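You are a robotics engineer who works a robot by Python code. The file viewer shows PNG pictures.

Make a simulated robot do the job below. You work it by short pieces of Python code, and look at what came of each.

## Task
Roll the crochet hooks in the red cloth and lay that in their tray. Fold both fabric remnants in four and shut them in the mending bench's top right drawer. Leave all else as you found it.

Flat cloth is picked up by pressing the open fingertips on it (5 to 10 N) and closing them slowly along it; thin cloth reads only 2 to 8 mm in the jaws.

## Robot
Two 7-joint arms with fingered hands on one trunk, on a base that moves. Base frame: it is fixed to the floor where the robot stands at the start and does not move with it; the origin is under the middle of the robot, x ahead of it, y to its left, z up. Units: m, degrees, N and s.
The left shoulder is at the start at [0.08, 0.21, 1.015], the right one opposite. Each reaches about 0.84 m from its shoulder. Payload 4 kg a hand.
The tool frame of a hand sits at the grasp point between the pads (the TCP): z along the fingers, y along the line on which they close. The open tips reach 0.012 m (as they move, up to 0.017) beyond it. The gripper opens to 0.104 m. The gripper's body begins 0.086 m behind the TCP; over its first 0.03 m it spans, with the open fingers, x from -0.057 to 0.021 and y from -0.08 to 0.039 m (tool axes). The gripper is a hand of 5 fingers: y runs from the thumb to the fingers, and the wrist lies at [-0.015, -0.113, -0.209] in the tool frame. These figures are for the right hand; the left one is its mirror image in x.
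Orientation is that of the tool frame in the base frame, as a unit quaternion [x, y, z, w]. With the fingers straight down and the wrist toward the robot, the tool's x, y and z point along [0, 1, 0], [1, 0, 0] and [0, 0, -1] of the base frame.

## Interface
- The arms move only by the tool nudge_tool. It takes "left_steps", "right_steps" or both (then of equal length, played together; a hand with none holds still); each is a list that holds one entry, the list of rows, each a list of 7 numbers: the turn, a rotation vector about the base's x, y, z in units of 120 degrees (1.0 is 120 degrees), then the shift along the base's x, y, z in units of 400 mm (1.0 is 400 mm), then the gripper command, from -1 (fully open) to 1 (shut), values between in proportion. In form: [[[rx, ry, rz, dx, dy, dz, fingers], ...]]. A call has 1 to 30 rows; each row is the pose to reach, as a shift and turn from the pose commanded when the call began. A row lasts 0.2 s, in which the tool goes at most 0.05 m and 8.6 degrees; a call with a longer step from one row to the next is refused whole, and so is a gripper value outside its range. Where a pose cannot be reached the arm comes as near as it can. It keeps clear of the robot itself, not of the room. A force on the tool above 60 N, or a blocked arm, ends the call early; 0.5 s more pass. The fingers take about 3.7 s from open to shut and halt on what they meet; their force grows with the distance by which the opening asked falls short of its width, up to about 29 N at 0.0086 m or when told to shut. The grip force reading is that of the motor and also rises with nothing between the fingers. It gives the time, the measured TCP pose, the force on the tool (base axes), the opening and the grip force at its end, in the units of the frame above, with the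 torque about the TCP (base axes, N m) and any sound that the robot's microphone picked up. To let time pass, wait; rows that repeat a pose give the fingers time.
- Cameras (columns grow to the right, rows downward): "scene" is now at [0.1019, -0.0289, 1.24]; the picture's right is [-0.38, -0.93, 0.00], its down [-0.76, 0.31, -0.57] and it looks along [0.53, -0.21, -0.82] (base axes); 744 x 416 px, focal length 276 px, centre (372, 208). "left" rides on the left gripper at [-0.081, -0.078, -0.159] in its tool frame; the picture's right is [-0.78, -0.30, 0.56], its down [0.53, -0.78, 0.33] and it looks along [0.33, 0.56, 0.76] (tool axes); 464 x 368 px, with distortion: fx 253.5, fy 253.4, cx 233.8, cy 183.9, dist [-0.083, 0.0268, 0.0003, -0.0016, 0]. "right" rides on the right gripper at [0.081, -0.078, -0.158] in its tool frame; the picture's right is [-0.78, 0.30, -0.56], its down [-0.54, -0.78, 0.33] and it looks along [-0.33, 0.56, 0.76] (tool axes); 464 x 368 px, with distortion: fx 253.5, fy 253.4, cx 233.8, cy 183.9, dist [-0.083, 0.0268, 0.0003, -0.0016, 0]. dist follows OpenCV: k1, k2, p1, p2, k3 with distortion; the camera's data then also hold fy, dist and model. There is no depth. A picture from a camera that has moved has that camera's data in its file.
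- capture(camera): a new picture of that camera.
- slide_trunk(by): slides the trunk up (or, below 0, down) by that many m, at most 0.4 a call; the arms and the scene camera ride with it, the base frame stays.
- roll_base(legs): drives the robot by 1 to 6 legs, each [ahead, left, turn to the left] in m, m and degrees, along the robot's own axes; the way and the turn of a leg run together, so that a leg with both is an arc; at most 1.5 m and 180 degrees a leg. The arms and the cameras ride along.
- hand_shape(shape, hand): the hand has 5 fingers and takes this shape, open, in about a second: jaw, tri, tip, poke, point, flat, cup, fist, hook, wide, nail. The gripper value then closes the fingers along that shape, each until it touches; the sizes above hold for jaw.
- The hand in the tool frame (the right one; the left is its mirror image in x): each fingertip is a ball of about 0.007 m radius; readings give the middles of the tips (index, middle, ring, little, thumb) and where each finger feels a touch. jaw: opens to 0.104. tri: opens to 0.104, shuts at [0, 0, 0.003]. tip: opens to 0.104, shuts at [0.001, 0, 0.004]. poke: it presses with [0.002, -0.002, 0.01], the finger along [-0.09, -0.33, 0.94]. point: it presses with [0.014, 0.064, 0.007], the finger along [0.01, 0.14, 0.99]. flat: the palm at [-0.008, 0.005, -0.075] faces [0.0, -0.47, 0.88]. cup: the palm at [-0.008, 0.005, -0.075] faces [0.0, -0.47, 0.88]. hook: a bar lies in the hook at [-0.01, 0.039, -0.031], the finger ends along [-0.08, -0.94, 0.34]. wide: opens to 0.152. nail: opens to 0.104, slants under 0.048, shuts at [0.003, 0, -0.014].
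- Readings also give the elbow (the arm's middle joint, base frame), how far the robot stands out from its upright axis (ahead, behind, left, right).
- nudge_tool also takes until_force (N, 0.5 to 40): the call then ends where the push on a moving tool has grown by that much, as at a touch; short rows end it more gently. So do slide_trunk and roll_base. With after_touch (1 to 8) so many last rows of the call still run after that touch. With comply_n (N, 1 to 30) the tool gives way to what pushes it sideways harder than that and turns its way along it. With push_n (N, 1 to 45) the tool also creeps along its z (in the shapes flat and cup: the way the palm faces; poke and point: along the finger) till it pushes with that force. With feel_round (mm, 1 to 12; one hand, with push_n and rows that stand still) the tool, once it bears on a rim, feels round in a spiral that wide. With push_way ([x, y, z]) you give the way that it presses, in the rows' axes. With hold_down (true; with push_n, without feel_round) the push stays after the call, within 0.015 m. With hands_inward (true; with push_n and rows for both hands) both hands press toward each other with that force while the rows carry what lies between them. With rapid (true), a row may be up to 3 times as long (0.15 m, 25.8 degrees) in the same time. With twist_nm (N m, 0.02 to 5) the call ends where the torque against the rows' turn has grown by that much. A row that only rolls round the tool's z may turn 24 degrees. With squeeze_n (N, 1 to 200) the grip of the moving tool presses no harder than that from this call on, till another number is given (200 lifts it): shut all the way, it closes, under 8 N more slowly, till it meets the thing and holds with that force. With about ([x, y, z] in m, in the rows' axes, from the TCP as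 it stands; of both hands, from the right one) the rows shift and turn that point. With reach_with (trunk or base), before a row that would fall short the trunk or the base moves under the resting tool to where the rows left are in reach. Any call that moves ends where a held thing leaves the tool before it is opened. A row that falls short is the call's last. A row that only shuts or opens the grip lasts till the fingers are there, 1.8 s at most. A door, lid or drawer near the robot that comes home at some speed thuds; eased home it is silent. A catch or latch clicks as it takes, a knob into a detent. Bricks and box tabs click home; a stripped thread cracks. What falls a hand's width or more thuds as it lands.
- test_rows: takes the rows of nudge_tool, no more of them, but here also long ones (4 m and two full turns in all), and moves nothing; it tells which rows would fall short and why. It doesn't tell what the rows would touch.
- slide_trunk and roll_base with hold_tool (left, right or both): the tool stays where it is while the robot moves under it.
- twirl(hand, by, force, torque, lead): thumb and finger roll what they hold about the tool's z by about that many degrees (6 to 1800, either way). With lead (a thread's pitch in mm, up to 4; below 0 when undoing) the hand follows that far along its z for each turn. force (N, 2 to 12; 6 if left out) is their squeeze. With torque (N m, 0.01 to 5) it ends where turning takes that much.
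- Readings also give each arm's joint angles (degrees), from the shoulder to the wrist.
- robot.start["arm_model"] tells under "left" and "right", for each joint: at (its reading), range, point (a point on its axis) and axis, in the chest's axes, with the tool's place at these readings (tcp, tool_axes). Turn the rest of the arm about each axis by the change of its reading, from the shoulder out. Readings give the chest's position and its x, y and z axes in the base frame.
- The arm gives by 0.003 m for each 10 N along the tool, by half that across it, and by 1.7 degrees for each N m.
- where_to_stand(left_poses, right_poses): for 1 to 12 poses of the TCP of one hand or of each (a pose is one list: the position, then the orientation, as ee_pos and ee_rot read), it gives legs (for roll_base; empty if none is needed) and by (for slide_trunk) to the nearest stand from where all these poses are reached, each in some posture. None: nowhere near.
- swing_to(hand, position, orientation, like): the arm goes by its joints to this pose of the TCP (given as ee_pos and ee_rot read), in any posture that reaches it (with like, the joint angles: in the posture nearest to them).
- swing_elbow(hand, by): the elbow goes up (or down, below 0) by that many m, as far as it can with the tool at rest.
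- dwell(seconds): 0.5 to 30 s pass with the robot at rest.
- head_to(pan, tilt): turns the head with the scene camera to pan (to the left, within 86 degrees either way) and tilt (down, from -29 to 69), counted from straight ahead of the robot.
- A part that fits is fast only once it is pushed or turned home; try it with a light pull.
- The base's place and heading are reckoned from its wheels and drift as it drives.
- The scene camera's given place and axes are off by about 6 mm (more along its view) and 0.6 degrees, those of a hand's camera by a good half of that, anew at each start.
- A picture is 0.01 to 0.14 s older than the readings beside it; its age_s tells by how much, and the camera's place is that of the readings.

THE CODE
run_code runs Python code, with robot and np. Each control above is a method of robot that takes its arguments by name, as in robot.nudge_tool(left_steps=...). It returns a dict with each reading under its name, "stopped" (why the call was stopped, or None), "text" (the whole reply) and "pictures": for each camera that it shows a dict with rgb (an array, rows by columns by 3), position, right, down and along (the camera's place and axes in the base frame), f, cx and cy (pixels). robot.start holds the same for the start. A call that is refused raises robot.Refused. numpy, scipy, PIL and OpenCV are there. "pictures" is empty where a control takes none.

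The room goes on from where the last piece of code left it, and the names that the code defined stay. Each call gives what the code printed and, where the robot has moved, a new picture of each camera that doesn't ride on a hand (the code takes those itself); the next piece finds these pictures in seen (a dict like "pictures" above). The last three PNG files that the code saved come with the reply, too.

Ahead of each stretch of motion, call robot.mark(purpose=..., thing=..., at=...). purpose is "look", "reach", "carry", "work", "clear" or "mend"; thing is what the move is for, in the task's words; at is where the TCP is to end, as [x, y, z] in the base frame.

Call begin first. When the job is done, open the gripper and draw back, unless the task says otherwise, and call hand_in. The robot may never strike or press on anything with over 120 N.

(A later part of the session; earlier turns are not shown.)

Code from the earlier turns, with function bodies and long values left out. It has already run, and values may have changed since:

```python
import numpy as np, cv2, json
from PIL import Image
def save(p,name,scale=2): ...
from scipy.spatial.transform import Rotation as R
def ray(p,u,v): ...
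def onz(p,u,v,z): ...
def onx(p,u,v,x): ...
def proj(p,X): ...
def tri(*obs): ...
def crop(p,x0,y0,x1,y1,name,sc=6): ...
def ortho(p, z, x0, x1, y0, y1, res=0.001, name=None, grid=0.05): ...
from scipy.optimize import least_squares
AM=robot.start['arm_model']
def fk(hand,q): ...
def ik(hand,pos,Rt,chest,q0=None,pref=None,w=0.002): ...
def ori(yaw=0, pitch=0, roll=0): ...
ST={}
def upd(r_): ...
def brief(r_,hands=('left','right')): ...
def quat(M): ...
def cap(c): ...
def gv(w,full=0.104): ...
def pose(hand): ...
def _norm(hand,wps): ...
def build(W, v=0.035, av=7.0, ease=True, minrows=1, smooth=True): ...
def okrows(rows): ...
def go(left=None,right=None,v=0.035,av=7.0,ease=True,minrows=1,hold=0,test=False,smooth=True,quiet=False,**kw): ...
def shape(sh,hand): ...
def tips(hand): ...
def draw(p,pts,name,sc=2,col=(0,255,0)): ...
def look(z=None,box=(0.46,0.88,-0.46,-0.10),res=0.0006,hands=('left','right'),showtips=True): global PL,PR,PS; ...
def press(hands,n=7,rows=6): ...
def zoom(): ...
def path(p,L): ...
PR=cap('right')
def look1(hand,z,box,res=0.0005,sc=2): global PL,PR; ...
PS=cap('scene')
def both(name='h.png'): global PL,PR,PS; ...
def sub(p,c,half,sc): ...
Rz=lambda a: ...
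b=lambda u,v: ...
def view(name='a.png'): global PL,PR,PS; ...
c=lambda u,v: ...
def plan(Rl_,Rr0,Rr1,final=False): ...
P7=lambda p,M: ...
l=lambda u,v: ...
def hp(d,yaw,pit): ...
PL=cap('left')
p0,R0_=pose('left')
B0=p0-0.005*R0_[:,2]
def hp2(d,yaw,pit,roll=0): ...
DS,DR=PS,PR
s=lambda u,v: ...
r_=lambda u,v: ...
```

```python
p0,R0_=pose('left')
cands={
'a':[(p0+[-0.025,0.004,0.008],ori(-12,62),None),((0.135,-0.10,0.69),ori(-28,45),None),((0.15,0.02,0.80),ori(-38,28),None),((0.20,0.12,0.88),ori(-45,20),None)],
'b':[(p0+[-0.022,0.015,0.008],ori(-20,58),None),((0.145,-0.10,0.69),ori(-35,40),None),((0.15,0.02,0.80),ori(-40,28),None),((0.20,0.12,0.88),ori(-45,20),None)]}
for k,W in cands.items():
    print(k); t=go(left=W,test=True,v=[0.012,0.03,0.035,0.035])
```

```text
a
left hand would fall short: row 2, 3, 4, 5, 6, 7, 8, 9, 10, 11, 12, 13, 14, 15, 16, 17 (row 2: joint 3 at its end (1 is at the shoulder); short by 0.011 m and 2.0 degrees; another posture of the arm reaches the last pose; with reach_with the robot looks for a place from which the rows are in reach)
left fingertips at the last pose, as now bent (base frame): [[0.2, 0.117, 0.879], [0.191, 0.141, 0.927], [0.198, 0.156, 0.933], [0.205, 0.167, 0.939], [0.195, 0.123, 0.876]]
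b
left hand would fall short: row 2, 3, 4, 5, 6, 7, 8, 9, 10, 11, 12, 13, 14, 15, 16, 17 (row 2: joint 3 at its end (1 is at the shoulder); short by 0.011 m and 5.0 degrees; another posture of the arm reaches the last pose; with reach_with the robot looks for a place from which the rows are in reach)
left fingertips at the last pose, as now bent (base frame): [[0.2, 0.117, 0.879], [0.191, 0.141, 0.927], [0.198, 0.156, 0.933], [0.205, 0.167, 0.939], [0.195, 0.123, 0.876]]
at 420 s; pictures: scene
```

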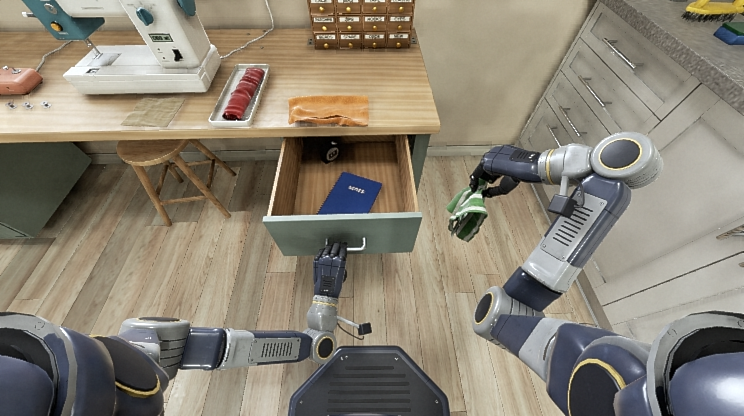

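```python
ch=np.array(ST['chest position']); q0=np.array(ST['left_joint angles']); print(ch,q0)
def manifold(hand,p,M,ch,q0,q1s):
    out=[];q=q0.copy()
    m=AM[hand]
    for q1 in q1s:
        def f(x):
            qq=np.r_[q1,x]; pp,Rm,_=fk(hand,qq)
            return np.r_[(pp+ch-p)*100,R.from_matrix(Rm@M.T).as_rotvec()*30]
        s_=least_squares(f,q[1:]); q=np.r_[q1,s_.x]
        out.append((np.round(q),round(float(np.linalg.norm(s_.fun)),3),np.round(fk(hand,q)[2][3]+ch,3)))
    return out
for p,M in [(p0,R0_)]+[(np.array(w[0]),w[1]) for w in cands['a']]:
    print(p)
    for o in manifold('left',p,M,ch,q0,[55,70,85,100])[::-1]+manifold('left',p,M,ch,q0,[45,35,25]): print('   ',*o)
```

```text
[-0.2522 -0.2542  1.0464] [  53.8   29.1 -145.9   69.7   89.6   86.1  -44.3]
[ 0.1753 -0.1853  0.6202]
    [ 100.   19. -159.   70.   58.   66.  -38.] 0.0 [-0.201  0.068  0.769]
    [  85.   21. -153.   70.   67.   72.  -41.] 0.0 [-0.172  0.082  0.774]
    [  70.   25. -148.   70.   78.   78.  -43.] 0.0 [-0.135  0.092  0.781]
    [  55.   29. -147.   70.   89.   86.  -44.] 0.0 [-0.091  0.094  0.792]
    [  45.   32. -147.   70.   98.   92.  -44.] 0.0 [-0.058  0.088  0.802]
    [  35.   36. -148.   70.  108.   99.  -42.] 0.0 [-0.024  0.074  0.814]
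    [  25.   40. -150.   70.  119.  105.  -39.] 0.0 [0.008 0.052 0.827]
[ 0.1503 -0.1813  0.6282]
    [ 100.   26. -163.   79.   64.   63.  -42.] 0.0 [-0.205  0.104  0.786]
    [  85.   29. -159.   79.   74.   70.  -45.] 0.0 [-0.167  0.117  0.793]
    [  70.   32. -156.   79.   84.   78.  -46.] 0.0 [-0.121  0.123  0.802]
    [  55.   36. -155.   79.   95.   88.  -46.] 0.0 [-0.071  0.117  0.814]
    [  45.   39. -155.   79.  104.   94.  -45.] 0.0 [-0.037  0.105  0.824]
    [  35.   42. -156.   79.  113.  101.  -43.] 0.0 [-0.003  0.085  0.835]
    [  25.   45. -158.   79.  122.  108.  -40.] 0.0 [0.026 0.058 0.847]
[ 0.135 -0.1    0.69 ]
    [ 100.   59. -151.  109.   69.   31.  -32.] 0.0 [-0.23   0.217  0.908]
    [  85.   66. -155.  109.   84.   45.  -38.] 0.0 [-0.158  0.237  0.941]
    [  70.   72. -161.  109.   95.   60.  -38.] 0.0 [-0.081  0.232  0.971]
    [  55.   76. -167.  109.  105.   75.  -35.] 0.0 [-0.008  0.201  0.993]
    [  45.   78. -172.  109.  111.   85.  -32.] 0.0 [0.034 0.168 1.002]
    [  35.   79. -177.  109.  118.   94.  -28.] 0.0 [0.07  0.128 1.007]
    [  25.   79. -182.  109.  126.  102.  -23.] 0.0 [0.096 0.081 1.008]
[0.15 0.02 0.8 ]
    [ 100.   94. -121.  115.   -1.   20.   71.] 0.0 [-0.243  0.247  1.078]
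    [  85.  111. -139.  115.   57.   31.   23.] 0.0 [-0.163  0.23   1.17 ]
    [  70.  120. -156.  115.   76.   46.   13.] 0.0 [-0.096  0.195  1.212]
    [  55.  124. -173.  115.   86.   59.   10.] 0.0 [-0.04   0.153  1.229]
    [  45.  124. -183.  115.   91.   67.   10.] 0.0 [-0.005  0.124  1.231]
    [  35.  123. -194.  115.   96.   76.   11.] 0.0 [0.027 0.091 1.225]
    [  25.  119. -205.  115.  102.   85.   12.] 0.0 [0.058 0.055 1.21 ]
[0.2  0.12 0.88]
    [100.  87. -90.  95. -43.  55. 115.] 2.451 [-0.246  0.248  1.03 ]
    [  85.  118. -124.   90.   13.   49.   77.] 0.0 [-0.168  0.217  1.196]
    [  70.  129. -150.   90.   42.   57.   58.] 0.0 [-0.108  0.167  1.25 ]
    [  55.  133. -172.   90.   58.   66.   50.] 0.0 [-0.059  0.126  1.267]
    [  45.  133. -186.   90.   67.   72.   46.] 0.0 [-0.029  0.099  1.267]
    [  35.  132. -200.   90.   75.   79.   44.] 0.0 [0.003 0.072 1.26 ]
    [  25.  128. -216.   90.   84.   88.   42.] 0.0 [0.037 0.042 1.243]
at 420 s; pictures: none, as the robot has not moved
```

```python
cands={
'a':[(p0+[-0.008,0.002,0.0],ori(-9,75),None),(p0+[-0.028,0.012,0.0],ori(-10,82),None),((0.145,-0.05,0.60),ori(-12,80),None),((0.16,0.10,0.61),ori(-10,70),None),((0.26,0.20,0.68),ori(-10,55),None),((0.27,0.18,0.86),ori(-25,35),None)],
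}
for k,W in cands.items():
    print(k); t=go(left=W,test=True,v=[0.012,0.012,0.04,0.045,0.045,0.045])
    q=q0.copy()
    for w in W:
        q,e,ea,pts=ik('left',np.array(w[0]),w[1],ch,q); print(np.round(q),round(e,3),np.round(pts[3],2),np.round(pts[5],2))
```

```text
a
left hand would fall short: row 6, 7, 8, 9, 10, 11, 12, 13, 14, 15, 16, 17, 18, 19, 20, 21, 22 (row 6: joint 3 at its end (1 is at the shoulder); short by 0.02 m and 1.0 degrees; another posture of the arm reaches the last pose; with reach_with the robot looks for a place from which the rows are in reach)
left fingertips at the last pose, as now bent (base frame): [[0.271, 0.177, 0.859], [0.244, 0.202, 0.9], [0.244, 0.219, 0.905], [0.246, 0.232, 0.909], [0.265, 0.181, 0.855]]
[  51.   25. -144.   59.   83.   94.  -37.] 0.0 [-0.09  0.07  0.78] [-0.06 -0.13  0.56]
[  50.   22. -145.   51.   79.  103.  -32.] 0.0 [-0.1   0.06  0.78] [-0.07 -0.12  0.54]
[ 106.   22. -146.   45.   32.   88.   -4.] 0.003 [-0.22  0.08  0.77] [-0.07  0.01  0.52]
[ 104.   40. -139.   52.   37.   77.    9.] 0.0 [-0.24  0.15  0.83] [-0.07  0.16  0.57]
[  90.   61. -127.   61.   46.   50.   22.] 0.0 [-0.19  0.22  0.91] [0.03 0.26 0.71]
[  82.  108. -132.   83.   44.   40.   55.] 0.0 [-0.15  0.24  1.15] [0.08 0.28 0.97]
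at 420 s; pictures: scene
```

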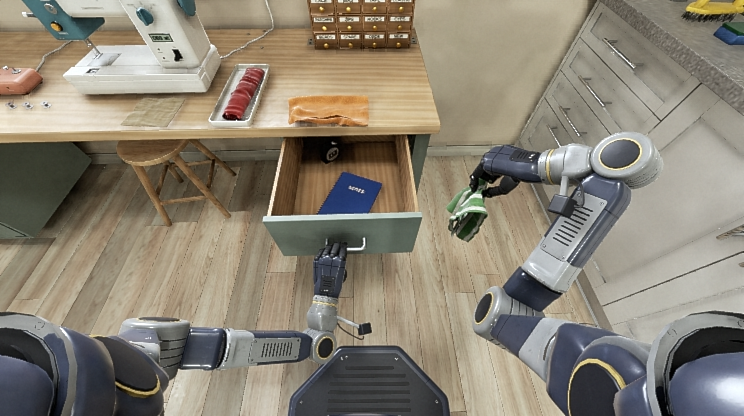

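```python
def T(W,v,hand='left'):
    rows=build({hand:W},v,7,False,1,False)[hand]
    t=robot.test_rows(**{hand+'_steps':[[[float(x) for x in r] for r in rows]]}); print(len(rows),t['text'].split('\n')[0][:170])
for pit,z in [(75,0.61),(60,0.58),(45,0.55)]:
  for yaw in (-45,-65):
    W=[(p0+[-0.008,0.002,0.0],ori(-14,75),None),(p0+[-0.028,0.006,-0.002],ori(-25,80),None),((0.135,-0.16,z),ori(yaw,pit),None),((0.14,-0.05,z),ori(yaw,pit),None),((0.16,0.09,z+0.02),ori(yaw+10,pit),None)]
    print(pit,z,yaw,end=' '); T(W,[0.012,0.012,0.03,0.035,0.04])
```

```text
75 0.61 -45 13 every row is in reach
75 0.61 -65 16 left hand would fall short: row 15, 16 (row 15: joint 6 at its end (1 is at the shoulder); short by 0.021 m and 1.0 degrees; the last pose is in reach with the trunk move
60 0.58 -45 14 left hand would fall short: row 4, 5, 6, 7, 8 (row 4: joint 3 at its end (1 is at the shoulder); short by 0.009 m and 5.0 degrees; another posture of the arm reaches the 
60 0.58 -65 17 every row is in reach
45 0.55 -45 16 left hand would fall short: row 4, 5, 6, 7, 8, 9, 10, 11, 12, 13, 14, 15 (row 4: joint 3 at its end (1 is at the shoulder); short by 0.01 m and 5.0 degrees; another postu
45 0.55 -65 18 every row is in reach
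at 420 s; pictures: scene
```

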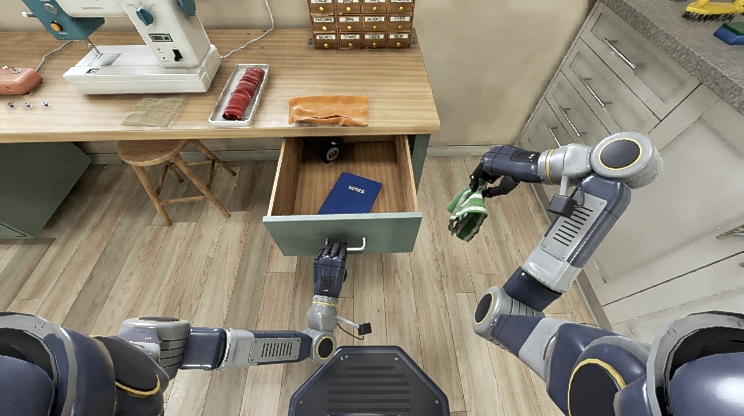

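```python
W=[(p0+[-0.008,0.002,0.0],ori(-14,75),None),(p0+[-0.028,0.006,-0.002],ori(-25,80),None),((0.135,-0.16,0.61),ori(-45,75),None),((0.14,-0.05,0.61),ori(-45,75),None),((0.16,0.09,0.63),ori(-35,75),None),((0.21,0.15,0.74),ori(-35,52),None),((0.21,0.13,0.87),ori(-50,28),None)]
vv=[0.012,0.012,0.03,0.04,0.045,0.045,0.045]
t=go(left=W,test=True,v=vv)
if t['text'].startswith('every row'):
    robot.mark(purpose='clear',thing='top right drawer handle',at=[0.21,0.13,0.87])
    go(left=[(None,None,gv(0.036))],minrows=2,hold=1)
    go(left=W,v=vv)
```

```text
left hand would fall short: row 21 (row 21: the arm would meet the robot's body; short by 0.009 m and 2.0 degrees; another posture of the arm reaches the last pose; with reach_with the robot looks for a place from which the rows are in reach)
left fingertips at the last pose, as now bent (base frame): [[0.209, 0.127, 0.869], [0.199, 0.156, 0.914], [0.207, 0.171, 0.919], [0.214, 0.182, 0.924], [0.206, 0.133, 0.865]]
at 420 s; pictures: scene
```

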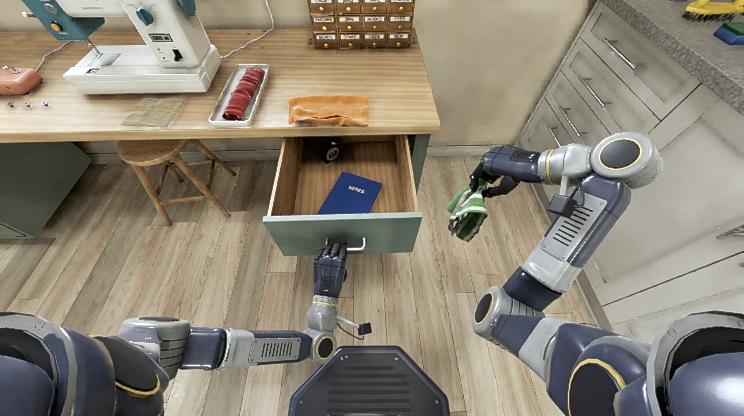

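```python
W=W[:5]+[((0.20,0.13,0.76),ori(-40,48),None)]
vv=vv[:6]
t=go(left=W,test=True,v=vv)
if t['text'].startswith('every row'):
    robot.mark(purpose='clear',thing='top right drawer handle',at=[0.20,0.13,0.76])
    go(left=[(None,None,gv(0.036))],minrows=2,hold=1)
    go(left=W,v=vv)
```

```text
every row is in reach
left fingertips at the last pose, as now bent (base frame): [[0.2, 0.127, 0.76], [0.174, 0.163, 0.792], [0.178, 0.18, 0.795], [0.182, 0.192, 0.798], [0.197, 0.131, 0.754]]
t 422.0 stopped None {}
  left pos [ 0.1753 -0.1844  0.6205] F [-0.7, -1.7, 0.1] w 0.0371 gf 0.0 q [53.8, 29.1, -145.8, 69.6, 89.6, 86.0, -44.3] elb [-0.093, 0.094, 0.792]
  extra {'left_mean force': [0.42, -2.43, -0.41], 'left_touch': [[0.0049, 0.0255, 0.0107], None, None, None, None], 'right_mean force': [-0.58, -1.2, -0.23], "left joints allow a turn about the tool's z of": [0.0, -170.0]}
t 426.9 stopped None {}
  left pos [0.1992 0.1291 0.7597] F [1.1, -0.1, 0.6] w 0.0374 gf 0.0 q [92.4, 78.2, -125.6, 74.6, 16.7, 58.1, 48.7] elb [-0.208, 0.252, 0.997]
  extra {"left joints allow a turn about the tool's z of": [140.0, -60.0]}
at 427 s; pictures: scene
```

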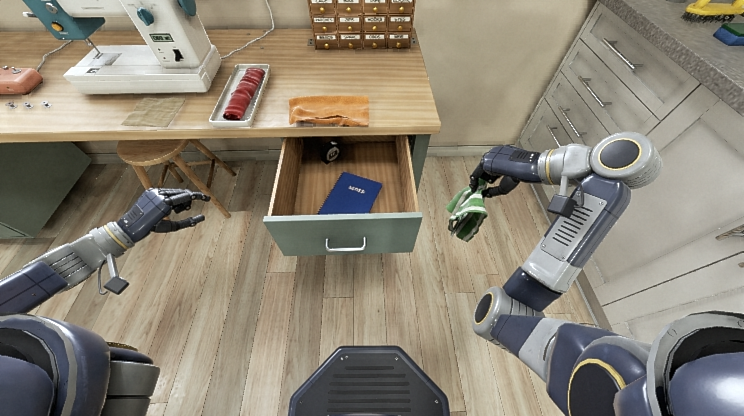

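```python
robot.mark(purpose='carry',thing='green fabric remnant (to the drawer)',at=[0.40,-0.48,0.82])
r=brief(robot.roll_base(legs=[[0.195,0.0,0.0]])); print(ST['robot x, y, heading'],ST['chest position'])
both()
Image.fromarray(np.hstack([ortho(PS,z,0.16,0.66,-0.42,0.06,0.0006,grid=0.05) for z in (0.537,0.705)])).save('o.png')
```

```text
t 429.0 stopped None {}
  left pos [0.397  0.13   0.7592] F [-0.6, 0.0, 2.9] w 0.0374 gf 0.1 q [92.4, 78.2, -125.7, 74.5, 16.8, 58.1, 48.7] elb [-0.011, 0.253, 0.997]
  right pos [ 0.406  -0.4793  0.8204] F [0.5, -3.3, -0.6] w 0.0082 gf 14.1 q [15.3, 30.0, 14.7, 105.7, 45.5, -114.2, -51.4] elb [0.153, -0.491, 0.778]
[-0.0586, -0.2527, 0.4] [-0.0558, -0.2512, 1.047]
at 430 s; pictures: scene, h.png, o.png
```

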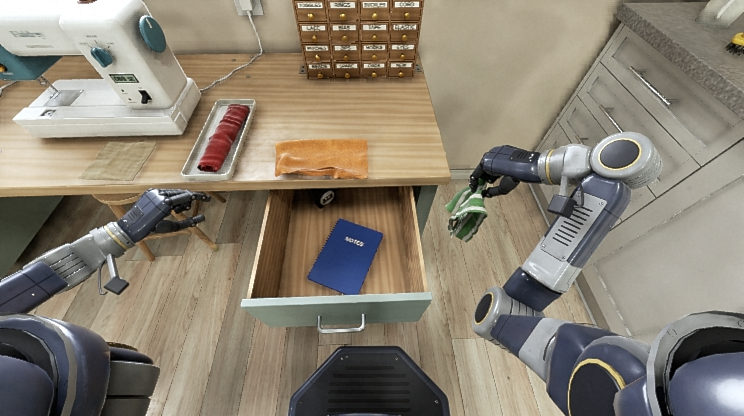

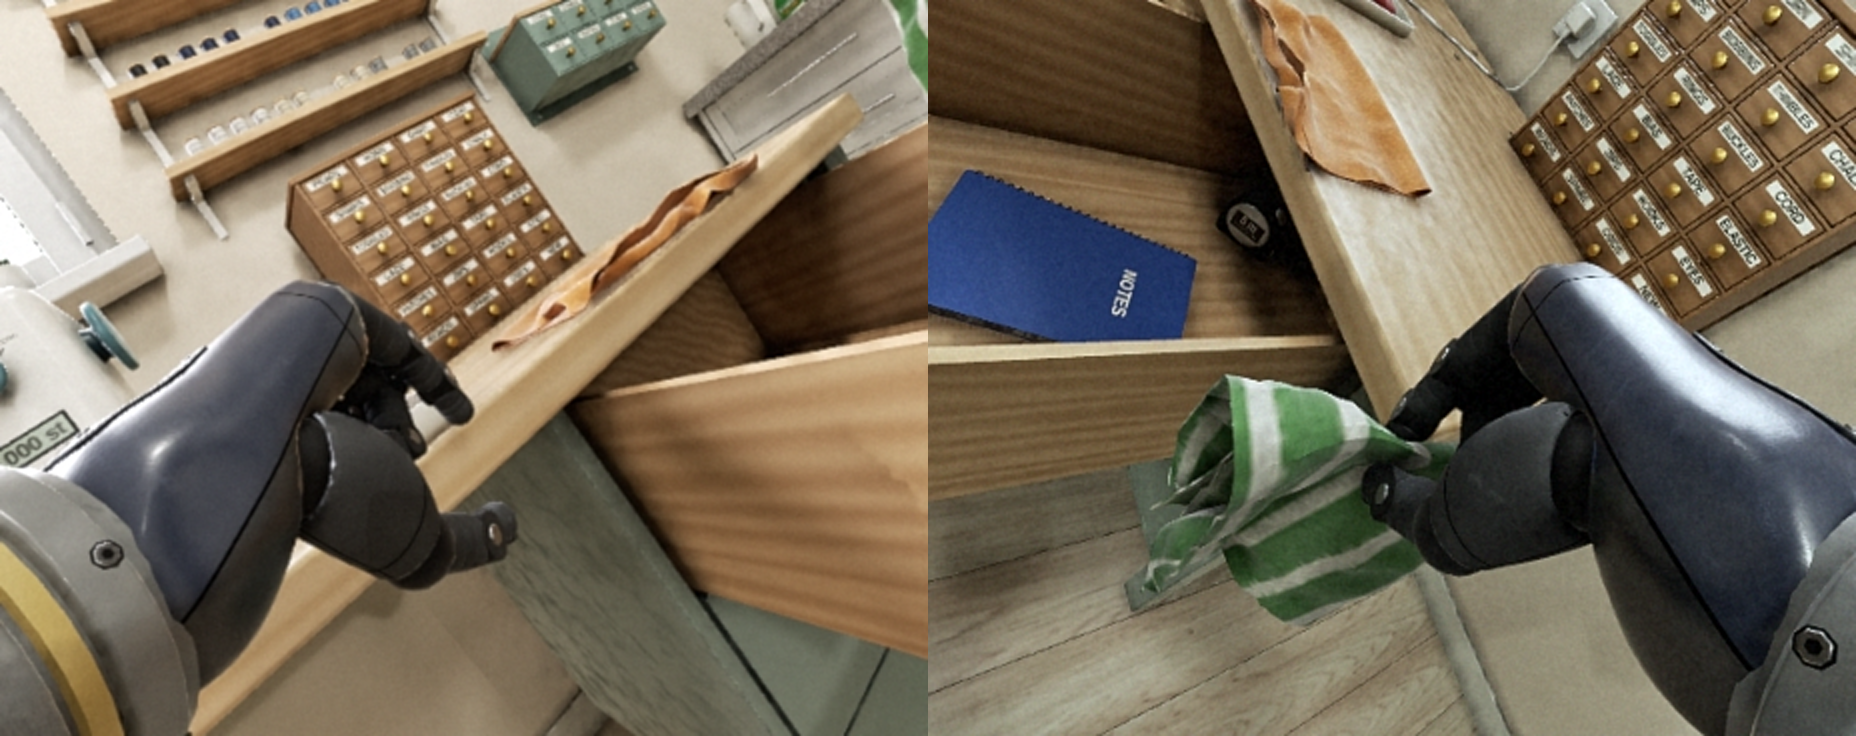

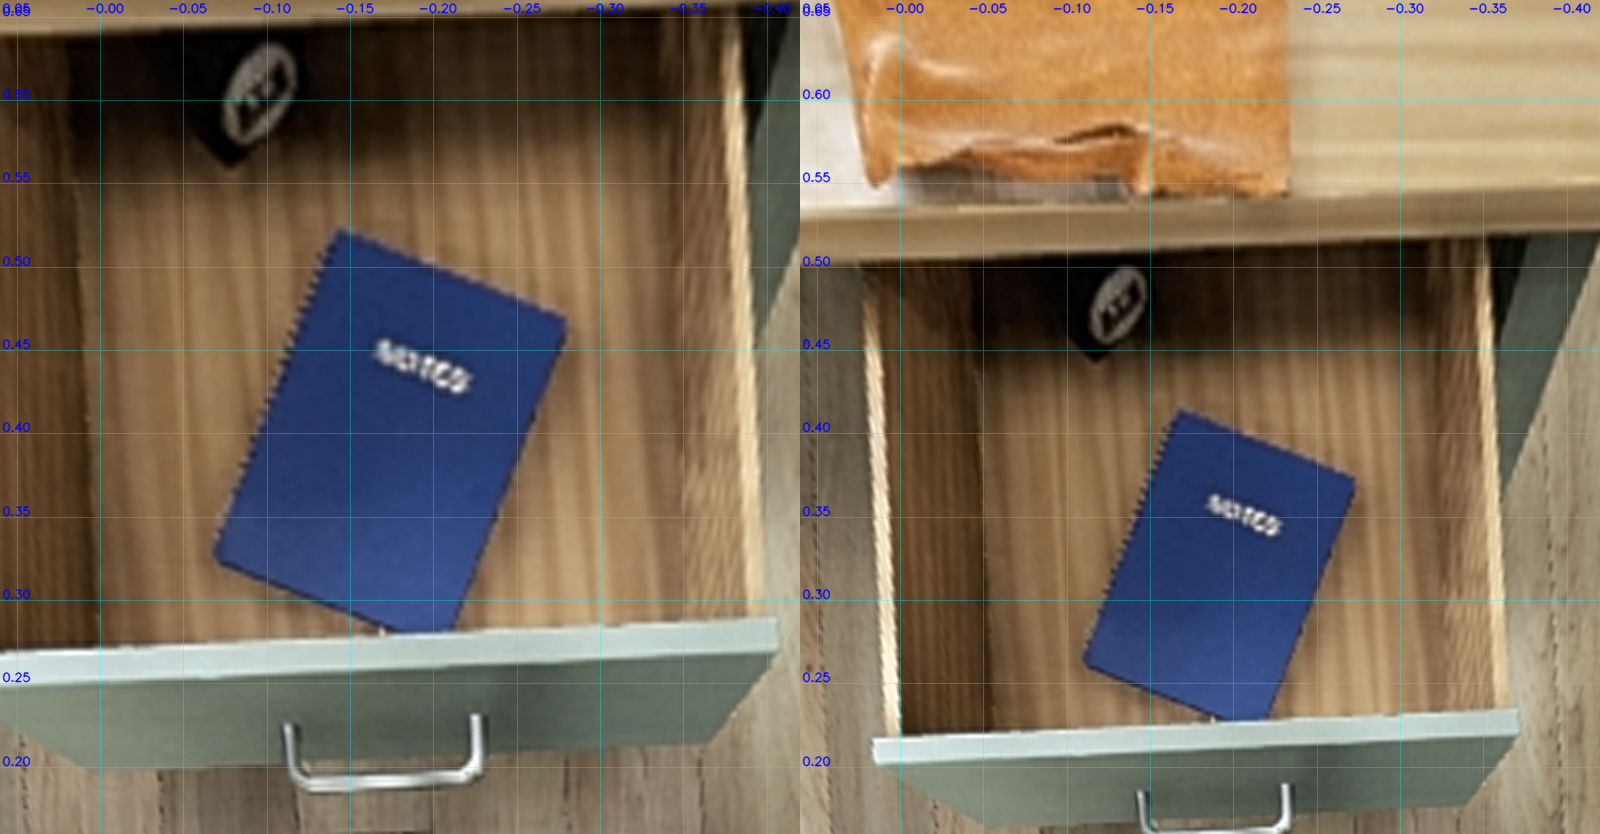

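```python
r_=lambda u,v:(PR,(u-928)/2-.5,v/2-.5)
print('note FL',tri(r_(1196,260),(PS,340,219),(DR,(1339-928)/2-.5,137.5)))
print('note NL',tri(r_(967,171),(PS,307,278)))
print('floor-left line',onz(*r_(940,118),0.532),onz(*r_(1220,174),0.532))
robot.mark(purpose='carry',thing='green fabric remnant (into the drawer)',at=[0.40,-0.05,0.72])
Rw=[((0.40,-0.42,0.875),ori(58,26),None),((0.395,-0.25,0.875),ori(76,24),None),((0.393,-0.10,0.80),ori(88,18),None),((0.40,-0.05,0.715),ori(92,16),None)]
t=go(right=Rw,test=True,v=0.028,av=6)
if t['text'].startswith('every row'):
    go(right=Rw,v=0.028,av=6)
    both(); crop(PS,230,150,440,320,'s.png',6)
```

```text
note FL (array([ 0.5137, -0.1468,  0.5384]), [0.003366331456966538, 0.0031410098065326867, 0.000848030303721773])
note NL (array([ 0.3167, -0.0726,  0.5423]), [0.005675524493267802, 0.005675524493267839])
floor-left line [ 0.2955 -0.003   0.532 ] [0.5803 0.0103 0.532 ]
every row is in reach
right fingertips at the last pose, as now bent (base frame): [[0.397, -0.043, 0.714], [0.408, -0.069, 0.771], [0.425, -0.072, 0.776], [0.437, -0.073, 0.781], [0.4, -0.058, 0.711]]
t 435.8 stopped None {}
  right pos [ 0.3994 -0.0503  0.7157] F [1.3, -2.6, 0.7] w 0.0082 gf 14.0 q [-19.5, 40.9, -21.6, 62.9, 57.2, -69.0, -56.8] elb [0.197, -0.407, 0.808]
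  extra {"right joints allow a turn about the tool's z of": [180.0, -60.0]}
at 436 s; pictures: scene, h.png, s.png
```

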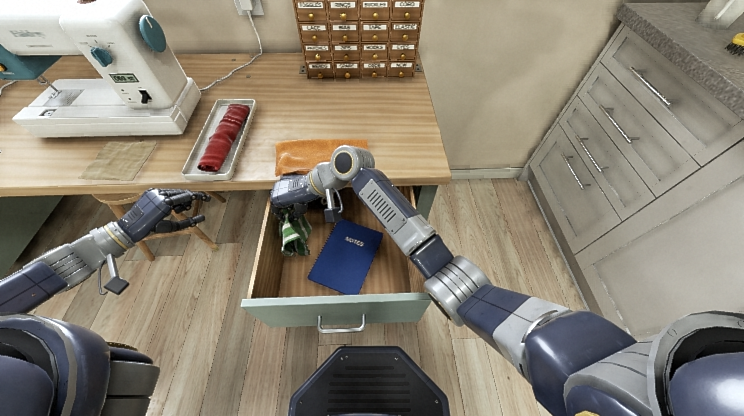

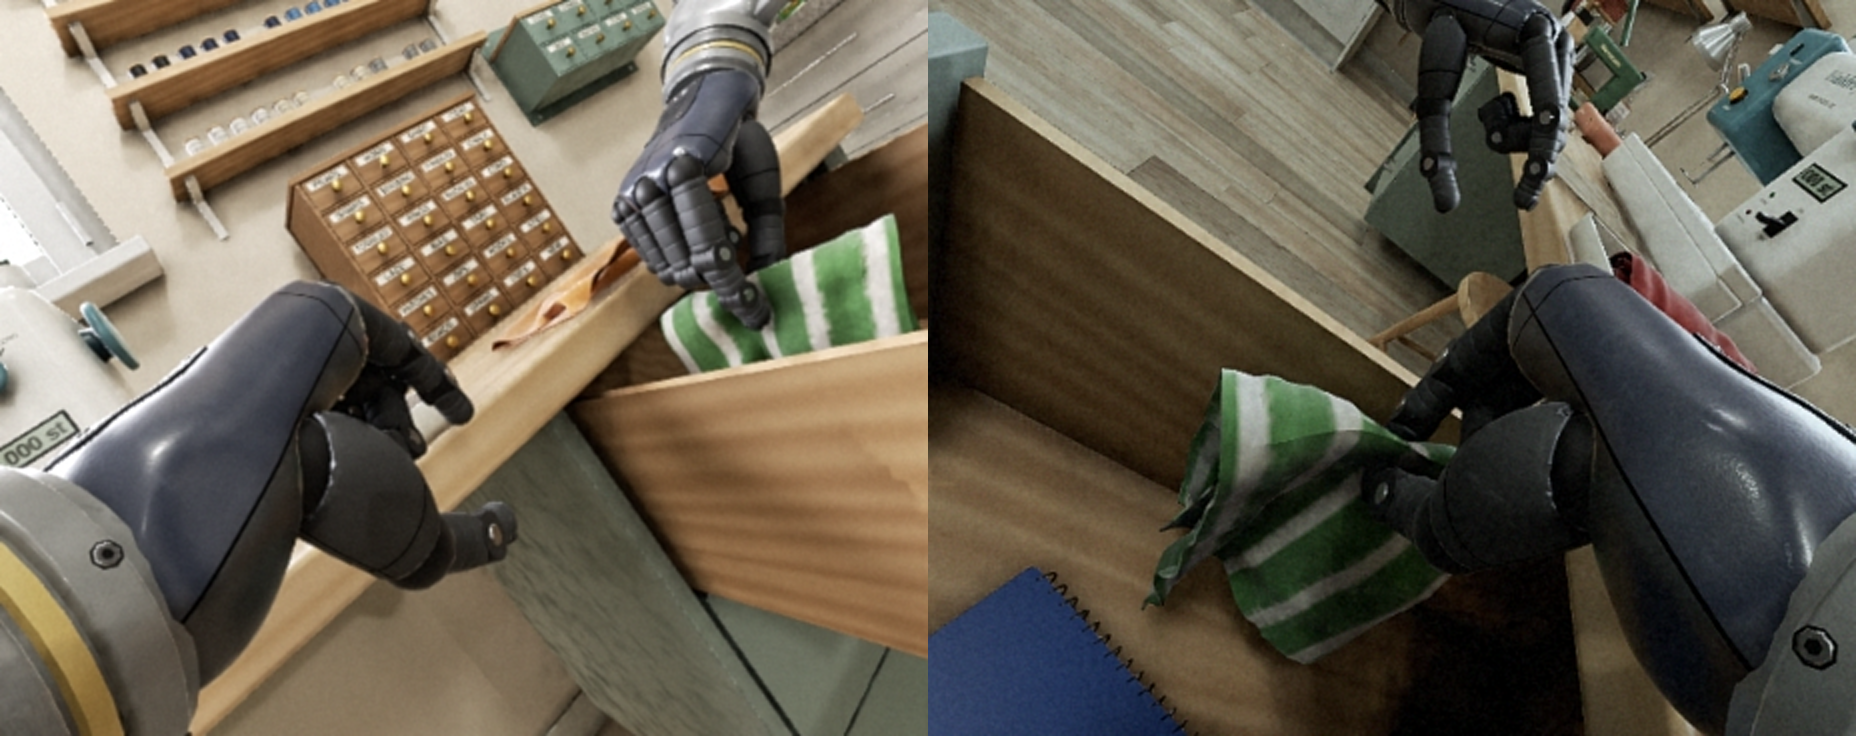

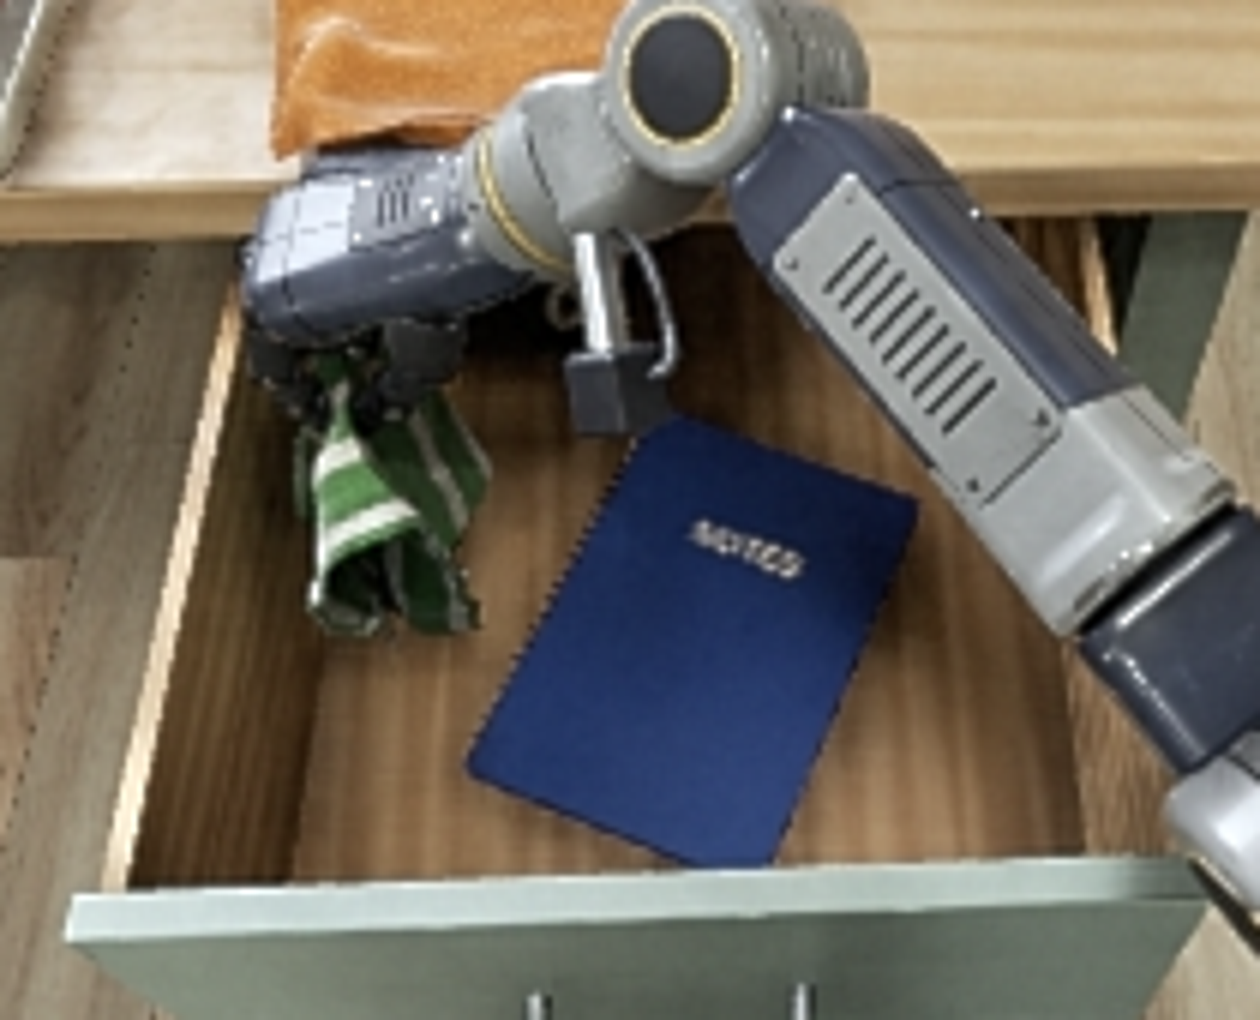

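```python
r_=lambda u,v:(PR,(u-928)/2-.5,v/2-.5); s=lambda u,v:(PS,230+u/6-.5+2,150+v/6-.5+1)
print('lead fold',tri(r_(1303,662),s(490,475)))
print('lead open',tri(r_(1145,608),s(478,628)))
print('trail open',tri(r_(1160,529),s(385,615)))
print('crease open',tri(r_(1222,368),(PL,892/2-.5,214/2-.5)))
ch=np.array(ST['chest position']); q0=np.array(ST['right_joint angles'])
for pit in (0,8):
    print(pit)
    for o in manifold('right',np.array([0.405,-0.17,0.562]),ori(92,pit),ch,q0,[-20,-10,0,10,20]): print('  ',*o)
```

```text
lead fold (array([ 0.462 , -0.0733,  0.5626]), [0.0016896583819973126, 0.0016896583819973011])
lead open (array([ 0.3631, -0.0897,  0.5979]), [0.00402875099244128, 0.004028750992441266])
trail open (array([ 0.3516, -0.0618,  0.626 ]), [0.010147474082249912, 0.010147474082249912])
crease open (array([ 0.3322, -0.0681,  0.7323]), [0.004843427308777535, 0.004843427308777664])
0
   [-20.  31.  -7.  53.  39. -71. -74.] 0.0 [ 0.154 -0.415  0.781]
   [-10.  33. -27.  53.  49. -67. -70.] 0.0 [ 0.17  -0.443  0.786]
   [  0.  37. -50.  53.  62. -61. -65.] 0.0 [ 0.195 -0.475  0.801]
   [ 10.  53. -90.  55.  92. -45. -60.] 0.575 [ 0.254 -0.521  0.865]
   [ 20.  48. -90.  65.  83. -45. -57.] 3.729 [ 0.224 -0.555  0.846]
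8
   [-20.  29.  -1.  53.  45. -71. -83.] 0.0 [ 0.144 -0.416  0.776]
   [-10.  30. -20.  53.  54. -67. -79.] 0.0 [ 0.156 -0.443  0.778]
   [  0.  33. -40.  53.  65. -62. -76.] 0.0 [ 0.174 -0.473  0.788]
   [ 10.  42. -70.  53.  85. -52. -73.] 0.0 [ 0.212 -0.512  0.82 ]
   [ 20.  47. -90.  61.  96. -42. -70.] 2.41 [ 0.222 -0.554  0.844]
at 436 s; pictures: none, as the robot has not moved
```

```python
robot.mark(purpose='work',thing='green fabric remnant (lay it down folded in four)',at=[0.405,-0.19,0.568])
Rw=[((0.403,-0.032,0.695),ori(92,16),None),((0.405,-0.075,0.674),ori(92,14),None),((0.405,-0.12,0.648),ori(92,11),None),((0.405,-0.162,0.608),ori(92,8),None),((0.405,-0.19,0.568),ori(92,6),None)]
t=go(right=Rw,test=True,v=0.012)
if t['text'].startswith('every row'):
    go(right=Rw,v=0.012,until_force=10)
    PR=cap('right');PS=cap('scene'); save(PR,'r.png',2); crop(PS,250,170,420,310,'s.png',7)
```

```text
every row is in reach
right fingertips at the last pose, as now bent (base frame): [[0.403, -0.183, 0.565], [0.414, -0.199, 0.626], [0.431, -0.201, 0.632], [0.443, -0.201, 0.637], [0.405, -0.198, 0.565]]
t 445.9 stopped None {}
  right pos [ 0.4052 -0.1902  0.5684] F [-1.8, 0.3, -0.3] w 0.0082 gf 13.9 q [-6.1, 28.8, -21.6, 57.2, 52.2, -70.3, -76.6] elb [0.152, -0.454, 0.775]
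  extra {"right joints allow a turn about the tool's z of": [200.0, -60.0]}
at 446 s; pictures: scene, r.png, s.png
```

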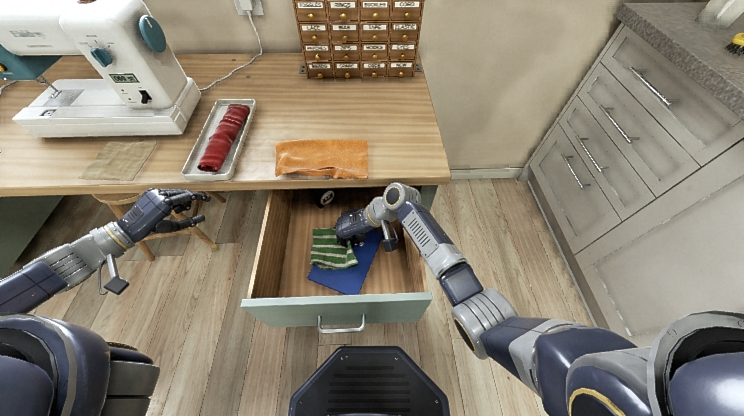

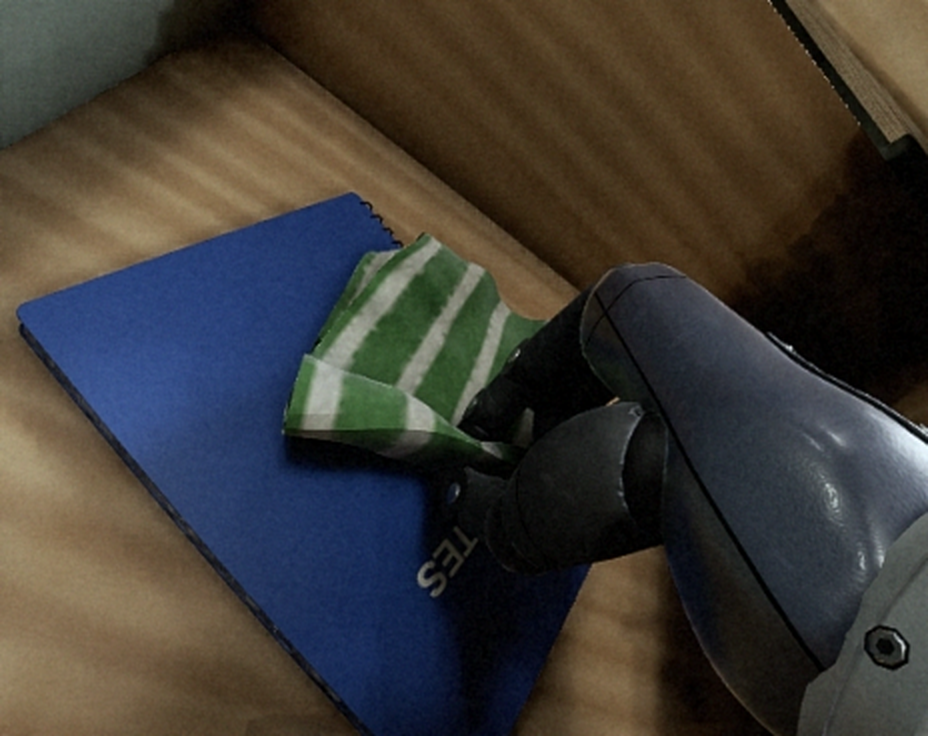

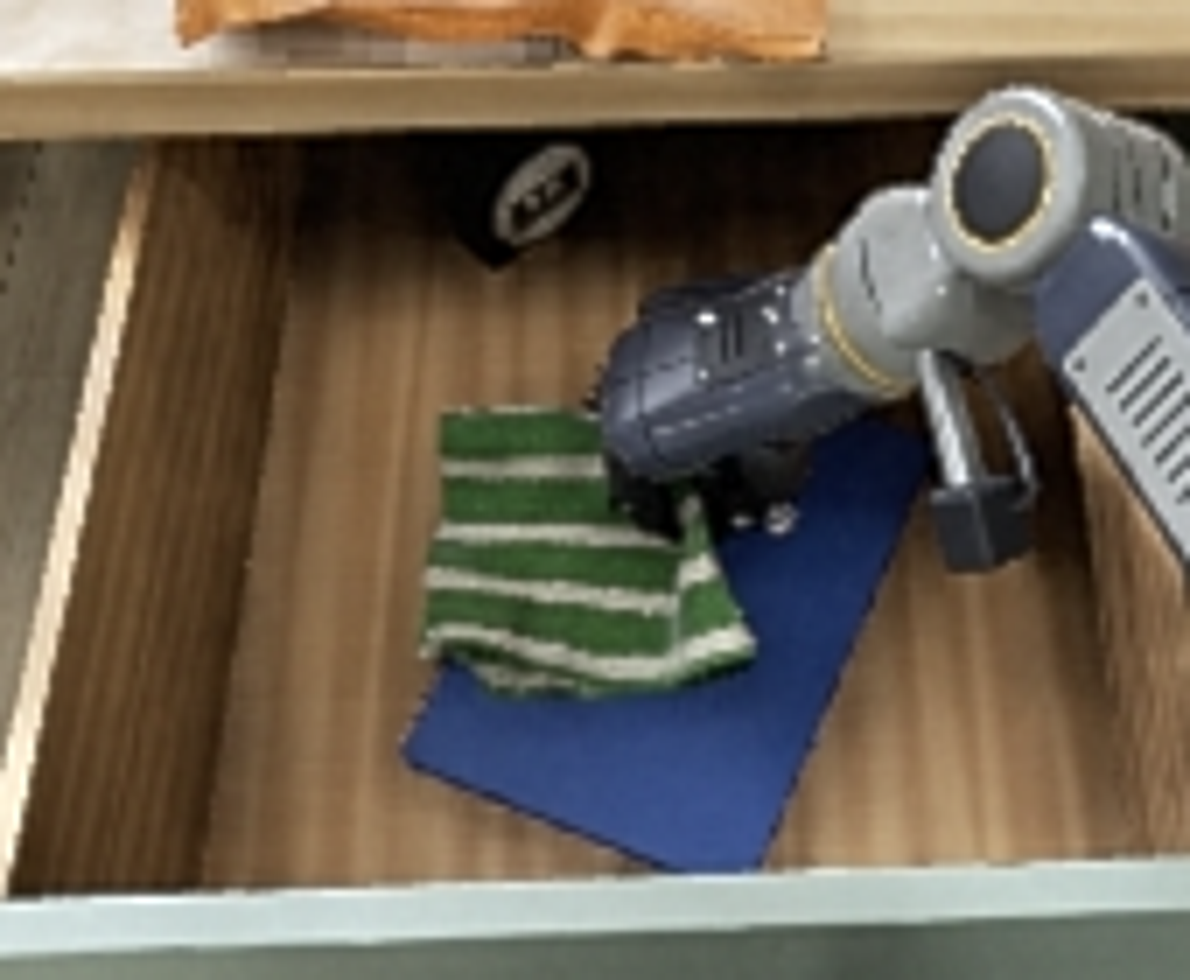

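```python
def bright(im,g=0.6): return (255*(im/255.0)**g).astype(np.uint8)
ims=[cap('right')['rgb'].astype(float) for i in range(4)]
im=bright(np.mean(ims,0))
Image.fromarray(cv2.resize(im[100:250,125:285],None,fx=7,fy=7,interpolation=cv2.INTER_CUBIC)).save('a.png')
ims=[cap('scene')['rgb'].astype(float) for i in range(4)]
PS2=dict(PS); PS2['rgb']=bright(np.mean(ims,0),0.8); PR2=dict(PR); PR2['rgb']=im
Image.fromarray(np.hstack([ortho(p,0.548,0.30,0.50,-0.24,-0.02,0.00025,grid=0.02) for p in (PS2,PR2)])).save('o.png')
```

```text
at 446 s; pictures: a.png, o.png
```

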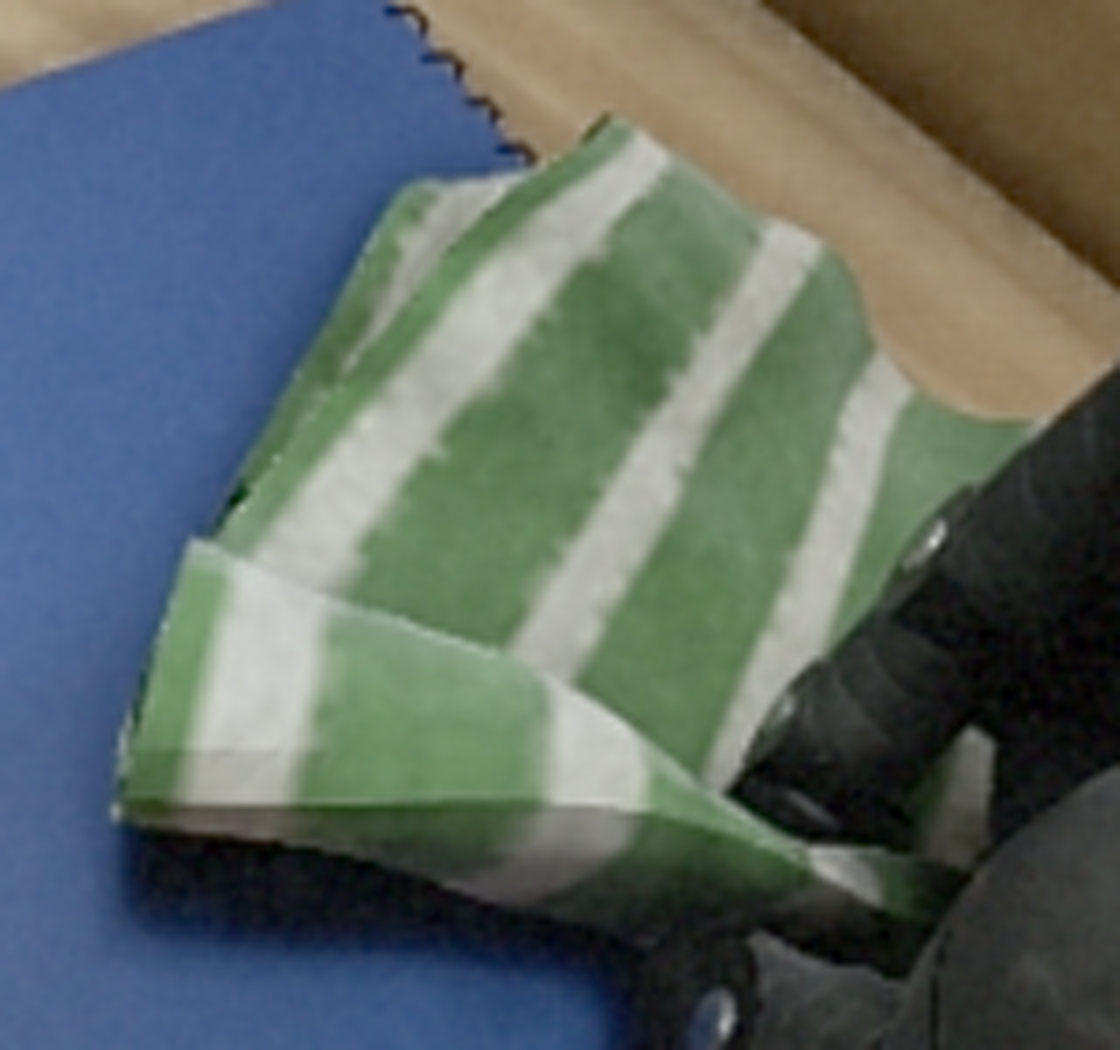

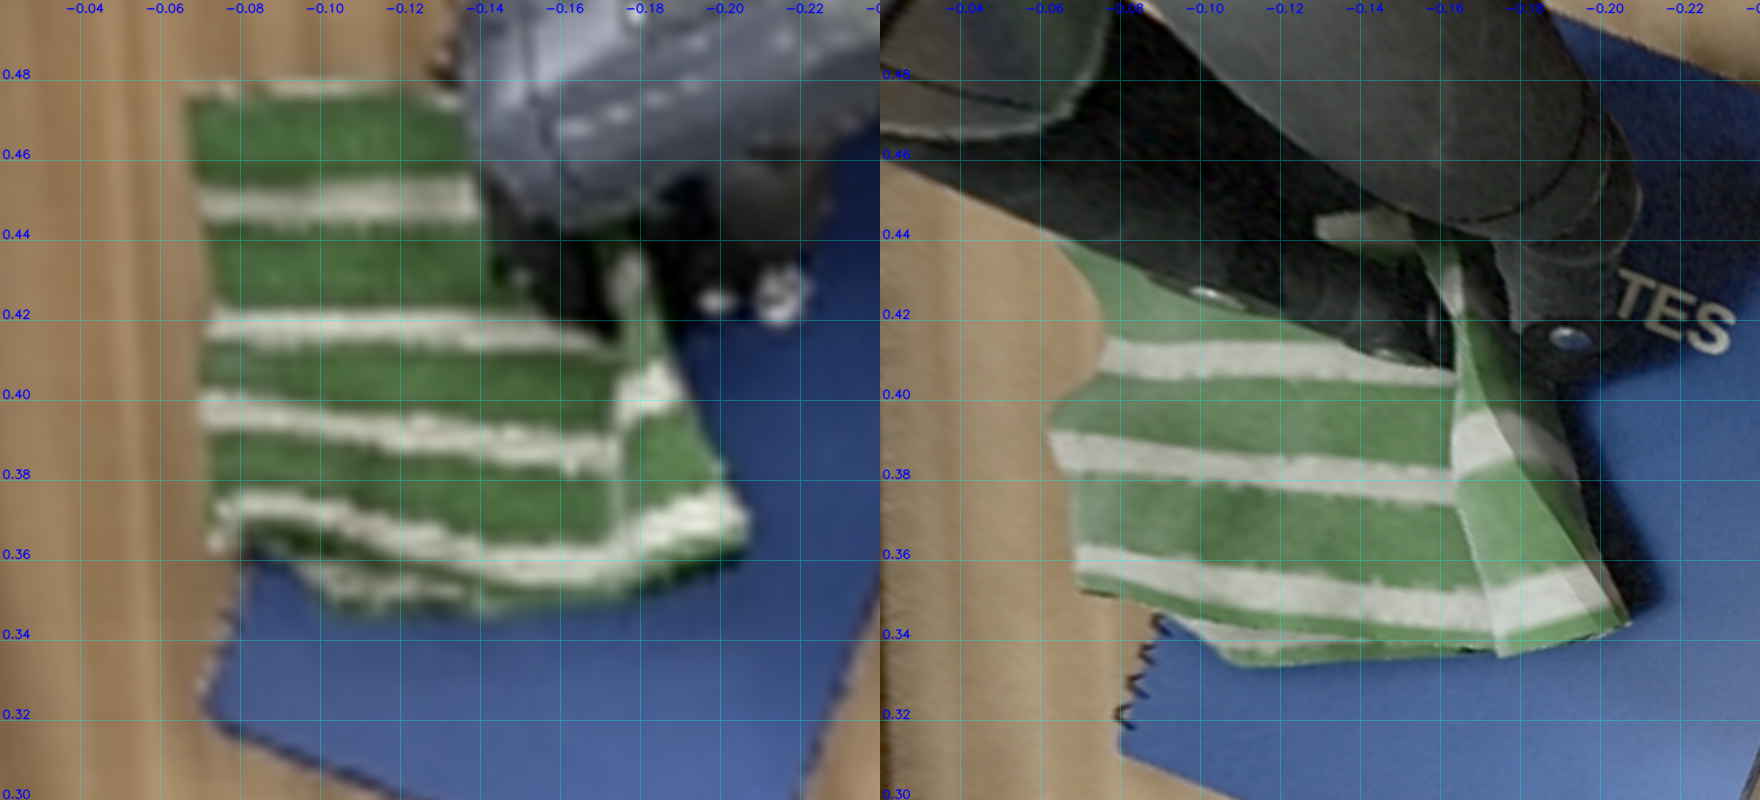

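```python
robot.mark(purpose='clear',thing='green fabric remnant',at=[0.39,-0.27,0.76])
go(right=[((0.405,-0.196,0.567),ori(92,4),gv(0.024))],minrows=4)
Rw=[((0.405,-0.215,0.573),ori(92,-1),None),((0.405,-0.24,0.586),ori(92,-6),None),((0.40,-0.25,0.64),ori(88,-4),None)]
t=go(right=Rw,test=True,v=[0.008,0.01,0.02])
if t['text'].startswith('every row'):
    go(right=Rw,v=[0.008,0.01,0.02],until_force=12)
    PR=cap('right');PS=cap('scene'); Image.fromarray(cv2.resize(bright(PR['rgb']),None,fx=2.5,fy=2.5,interpolation=cv2.INTER_CUBIC)).save('r.png'); crop(PS,250,170,420,310,'s.png',7)
```

```text
t 447.2 stopped None {}
  right pos [ 0.4049 -0.1958  0.5671] F [-0.9, -0.6, 0.4] w 0.0255 gf 0.1 q [-5.9, 28.9, -22.4, 57.9, 50.0, -71.1, -75.3] elb [0.152, -0.455, 0.775]
  extra {"right joints allow a turn about the tool's z of": [190.0, -60.0]}
every row is in reach
right fingertips at the last pose, as now bent (base frame): [[0.401, -0.231, 0.634], [0.409, -0.251, 0.688], [0.425, -0.254, 0.695], [0.437, -0.256, 0.702], [0.399, -0.27, 0.638]]
t 452.5 stopped None {}
  right pos [ 0.3999 -0.2497  0.6395] F [-0.4, -1.8, -1.5] w 0.0262 gf 0.1 q [0.0, 27.9, -23.4, 77.0, 40.1, -87.3, -62.2] elb [0.147, -0.469, 0.773]
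  extra {"right joints allow a turn about the tool's z of": [230.0, -120.0]}
at 452 s; pictures: scene, r.png, s.png
```

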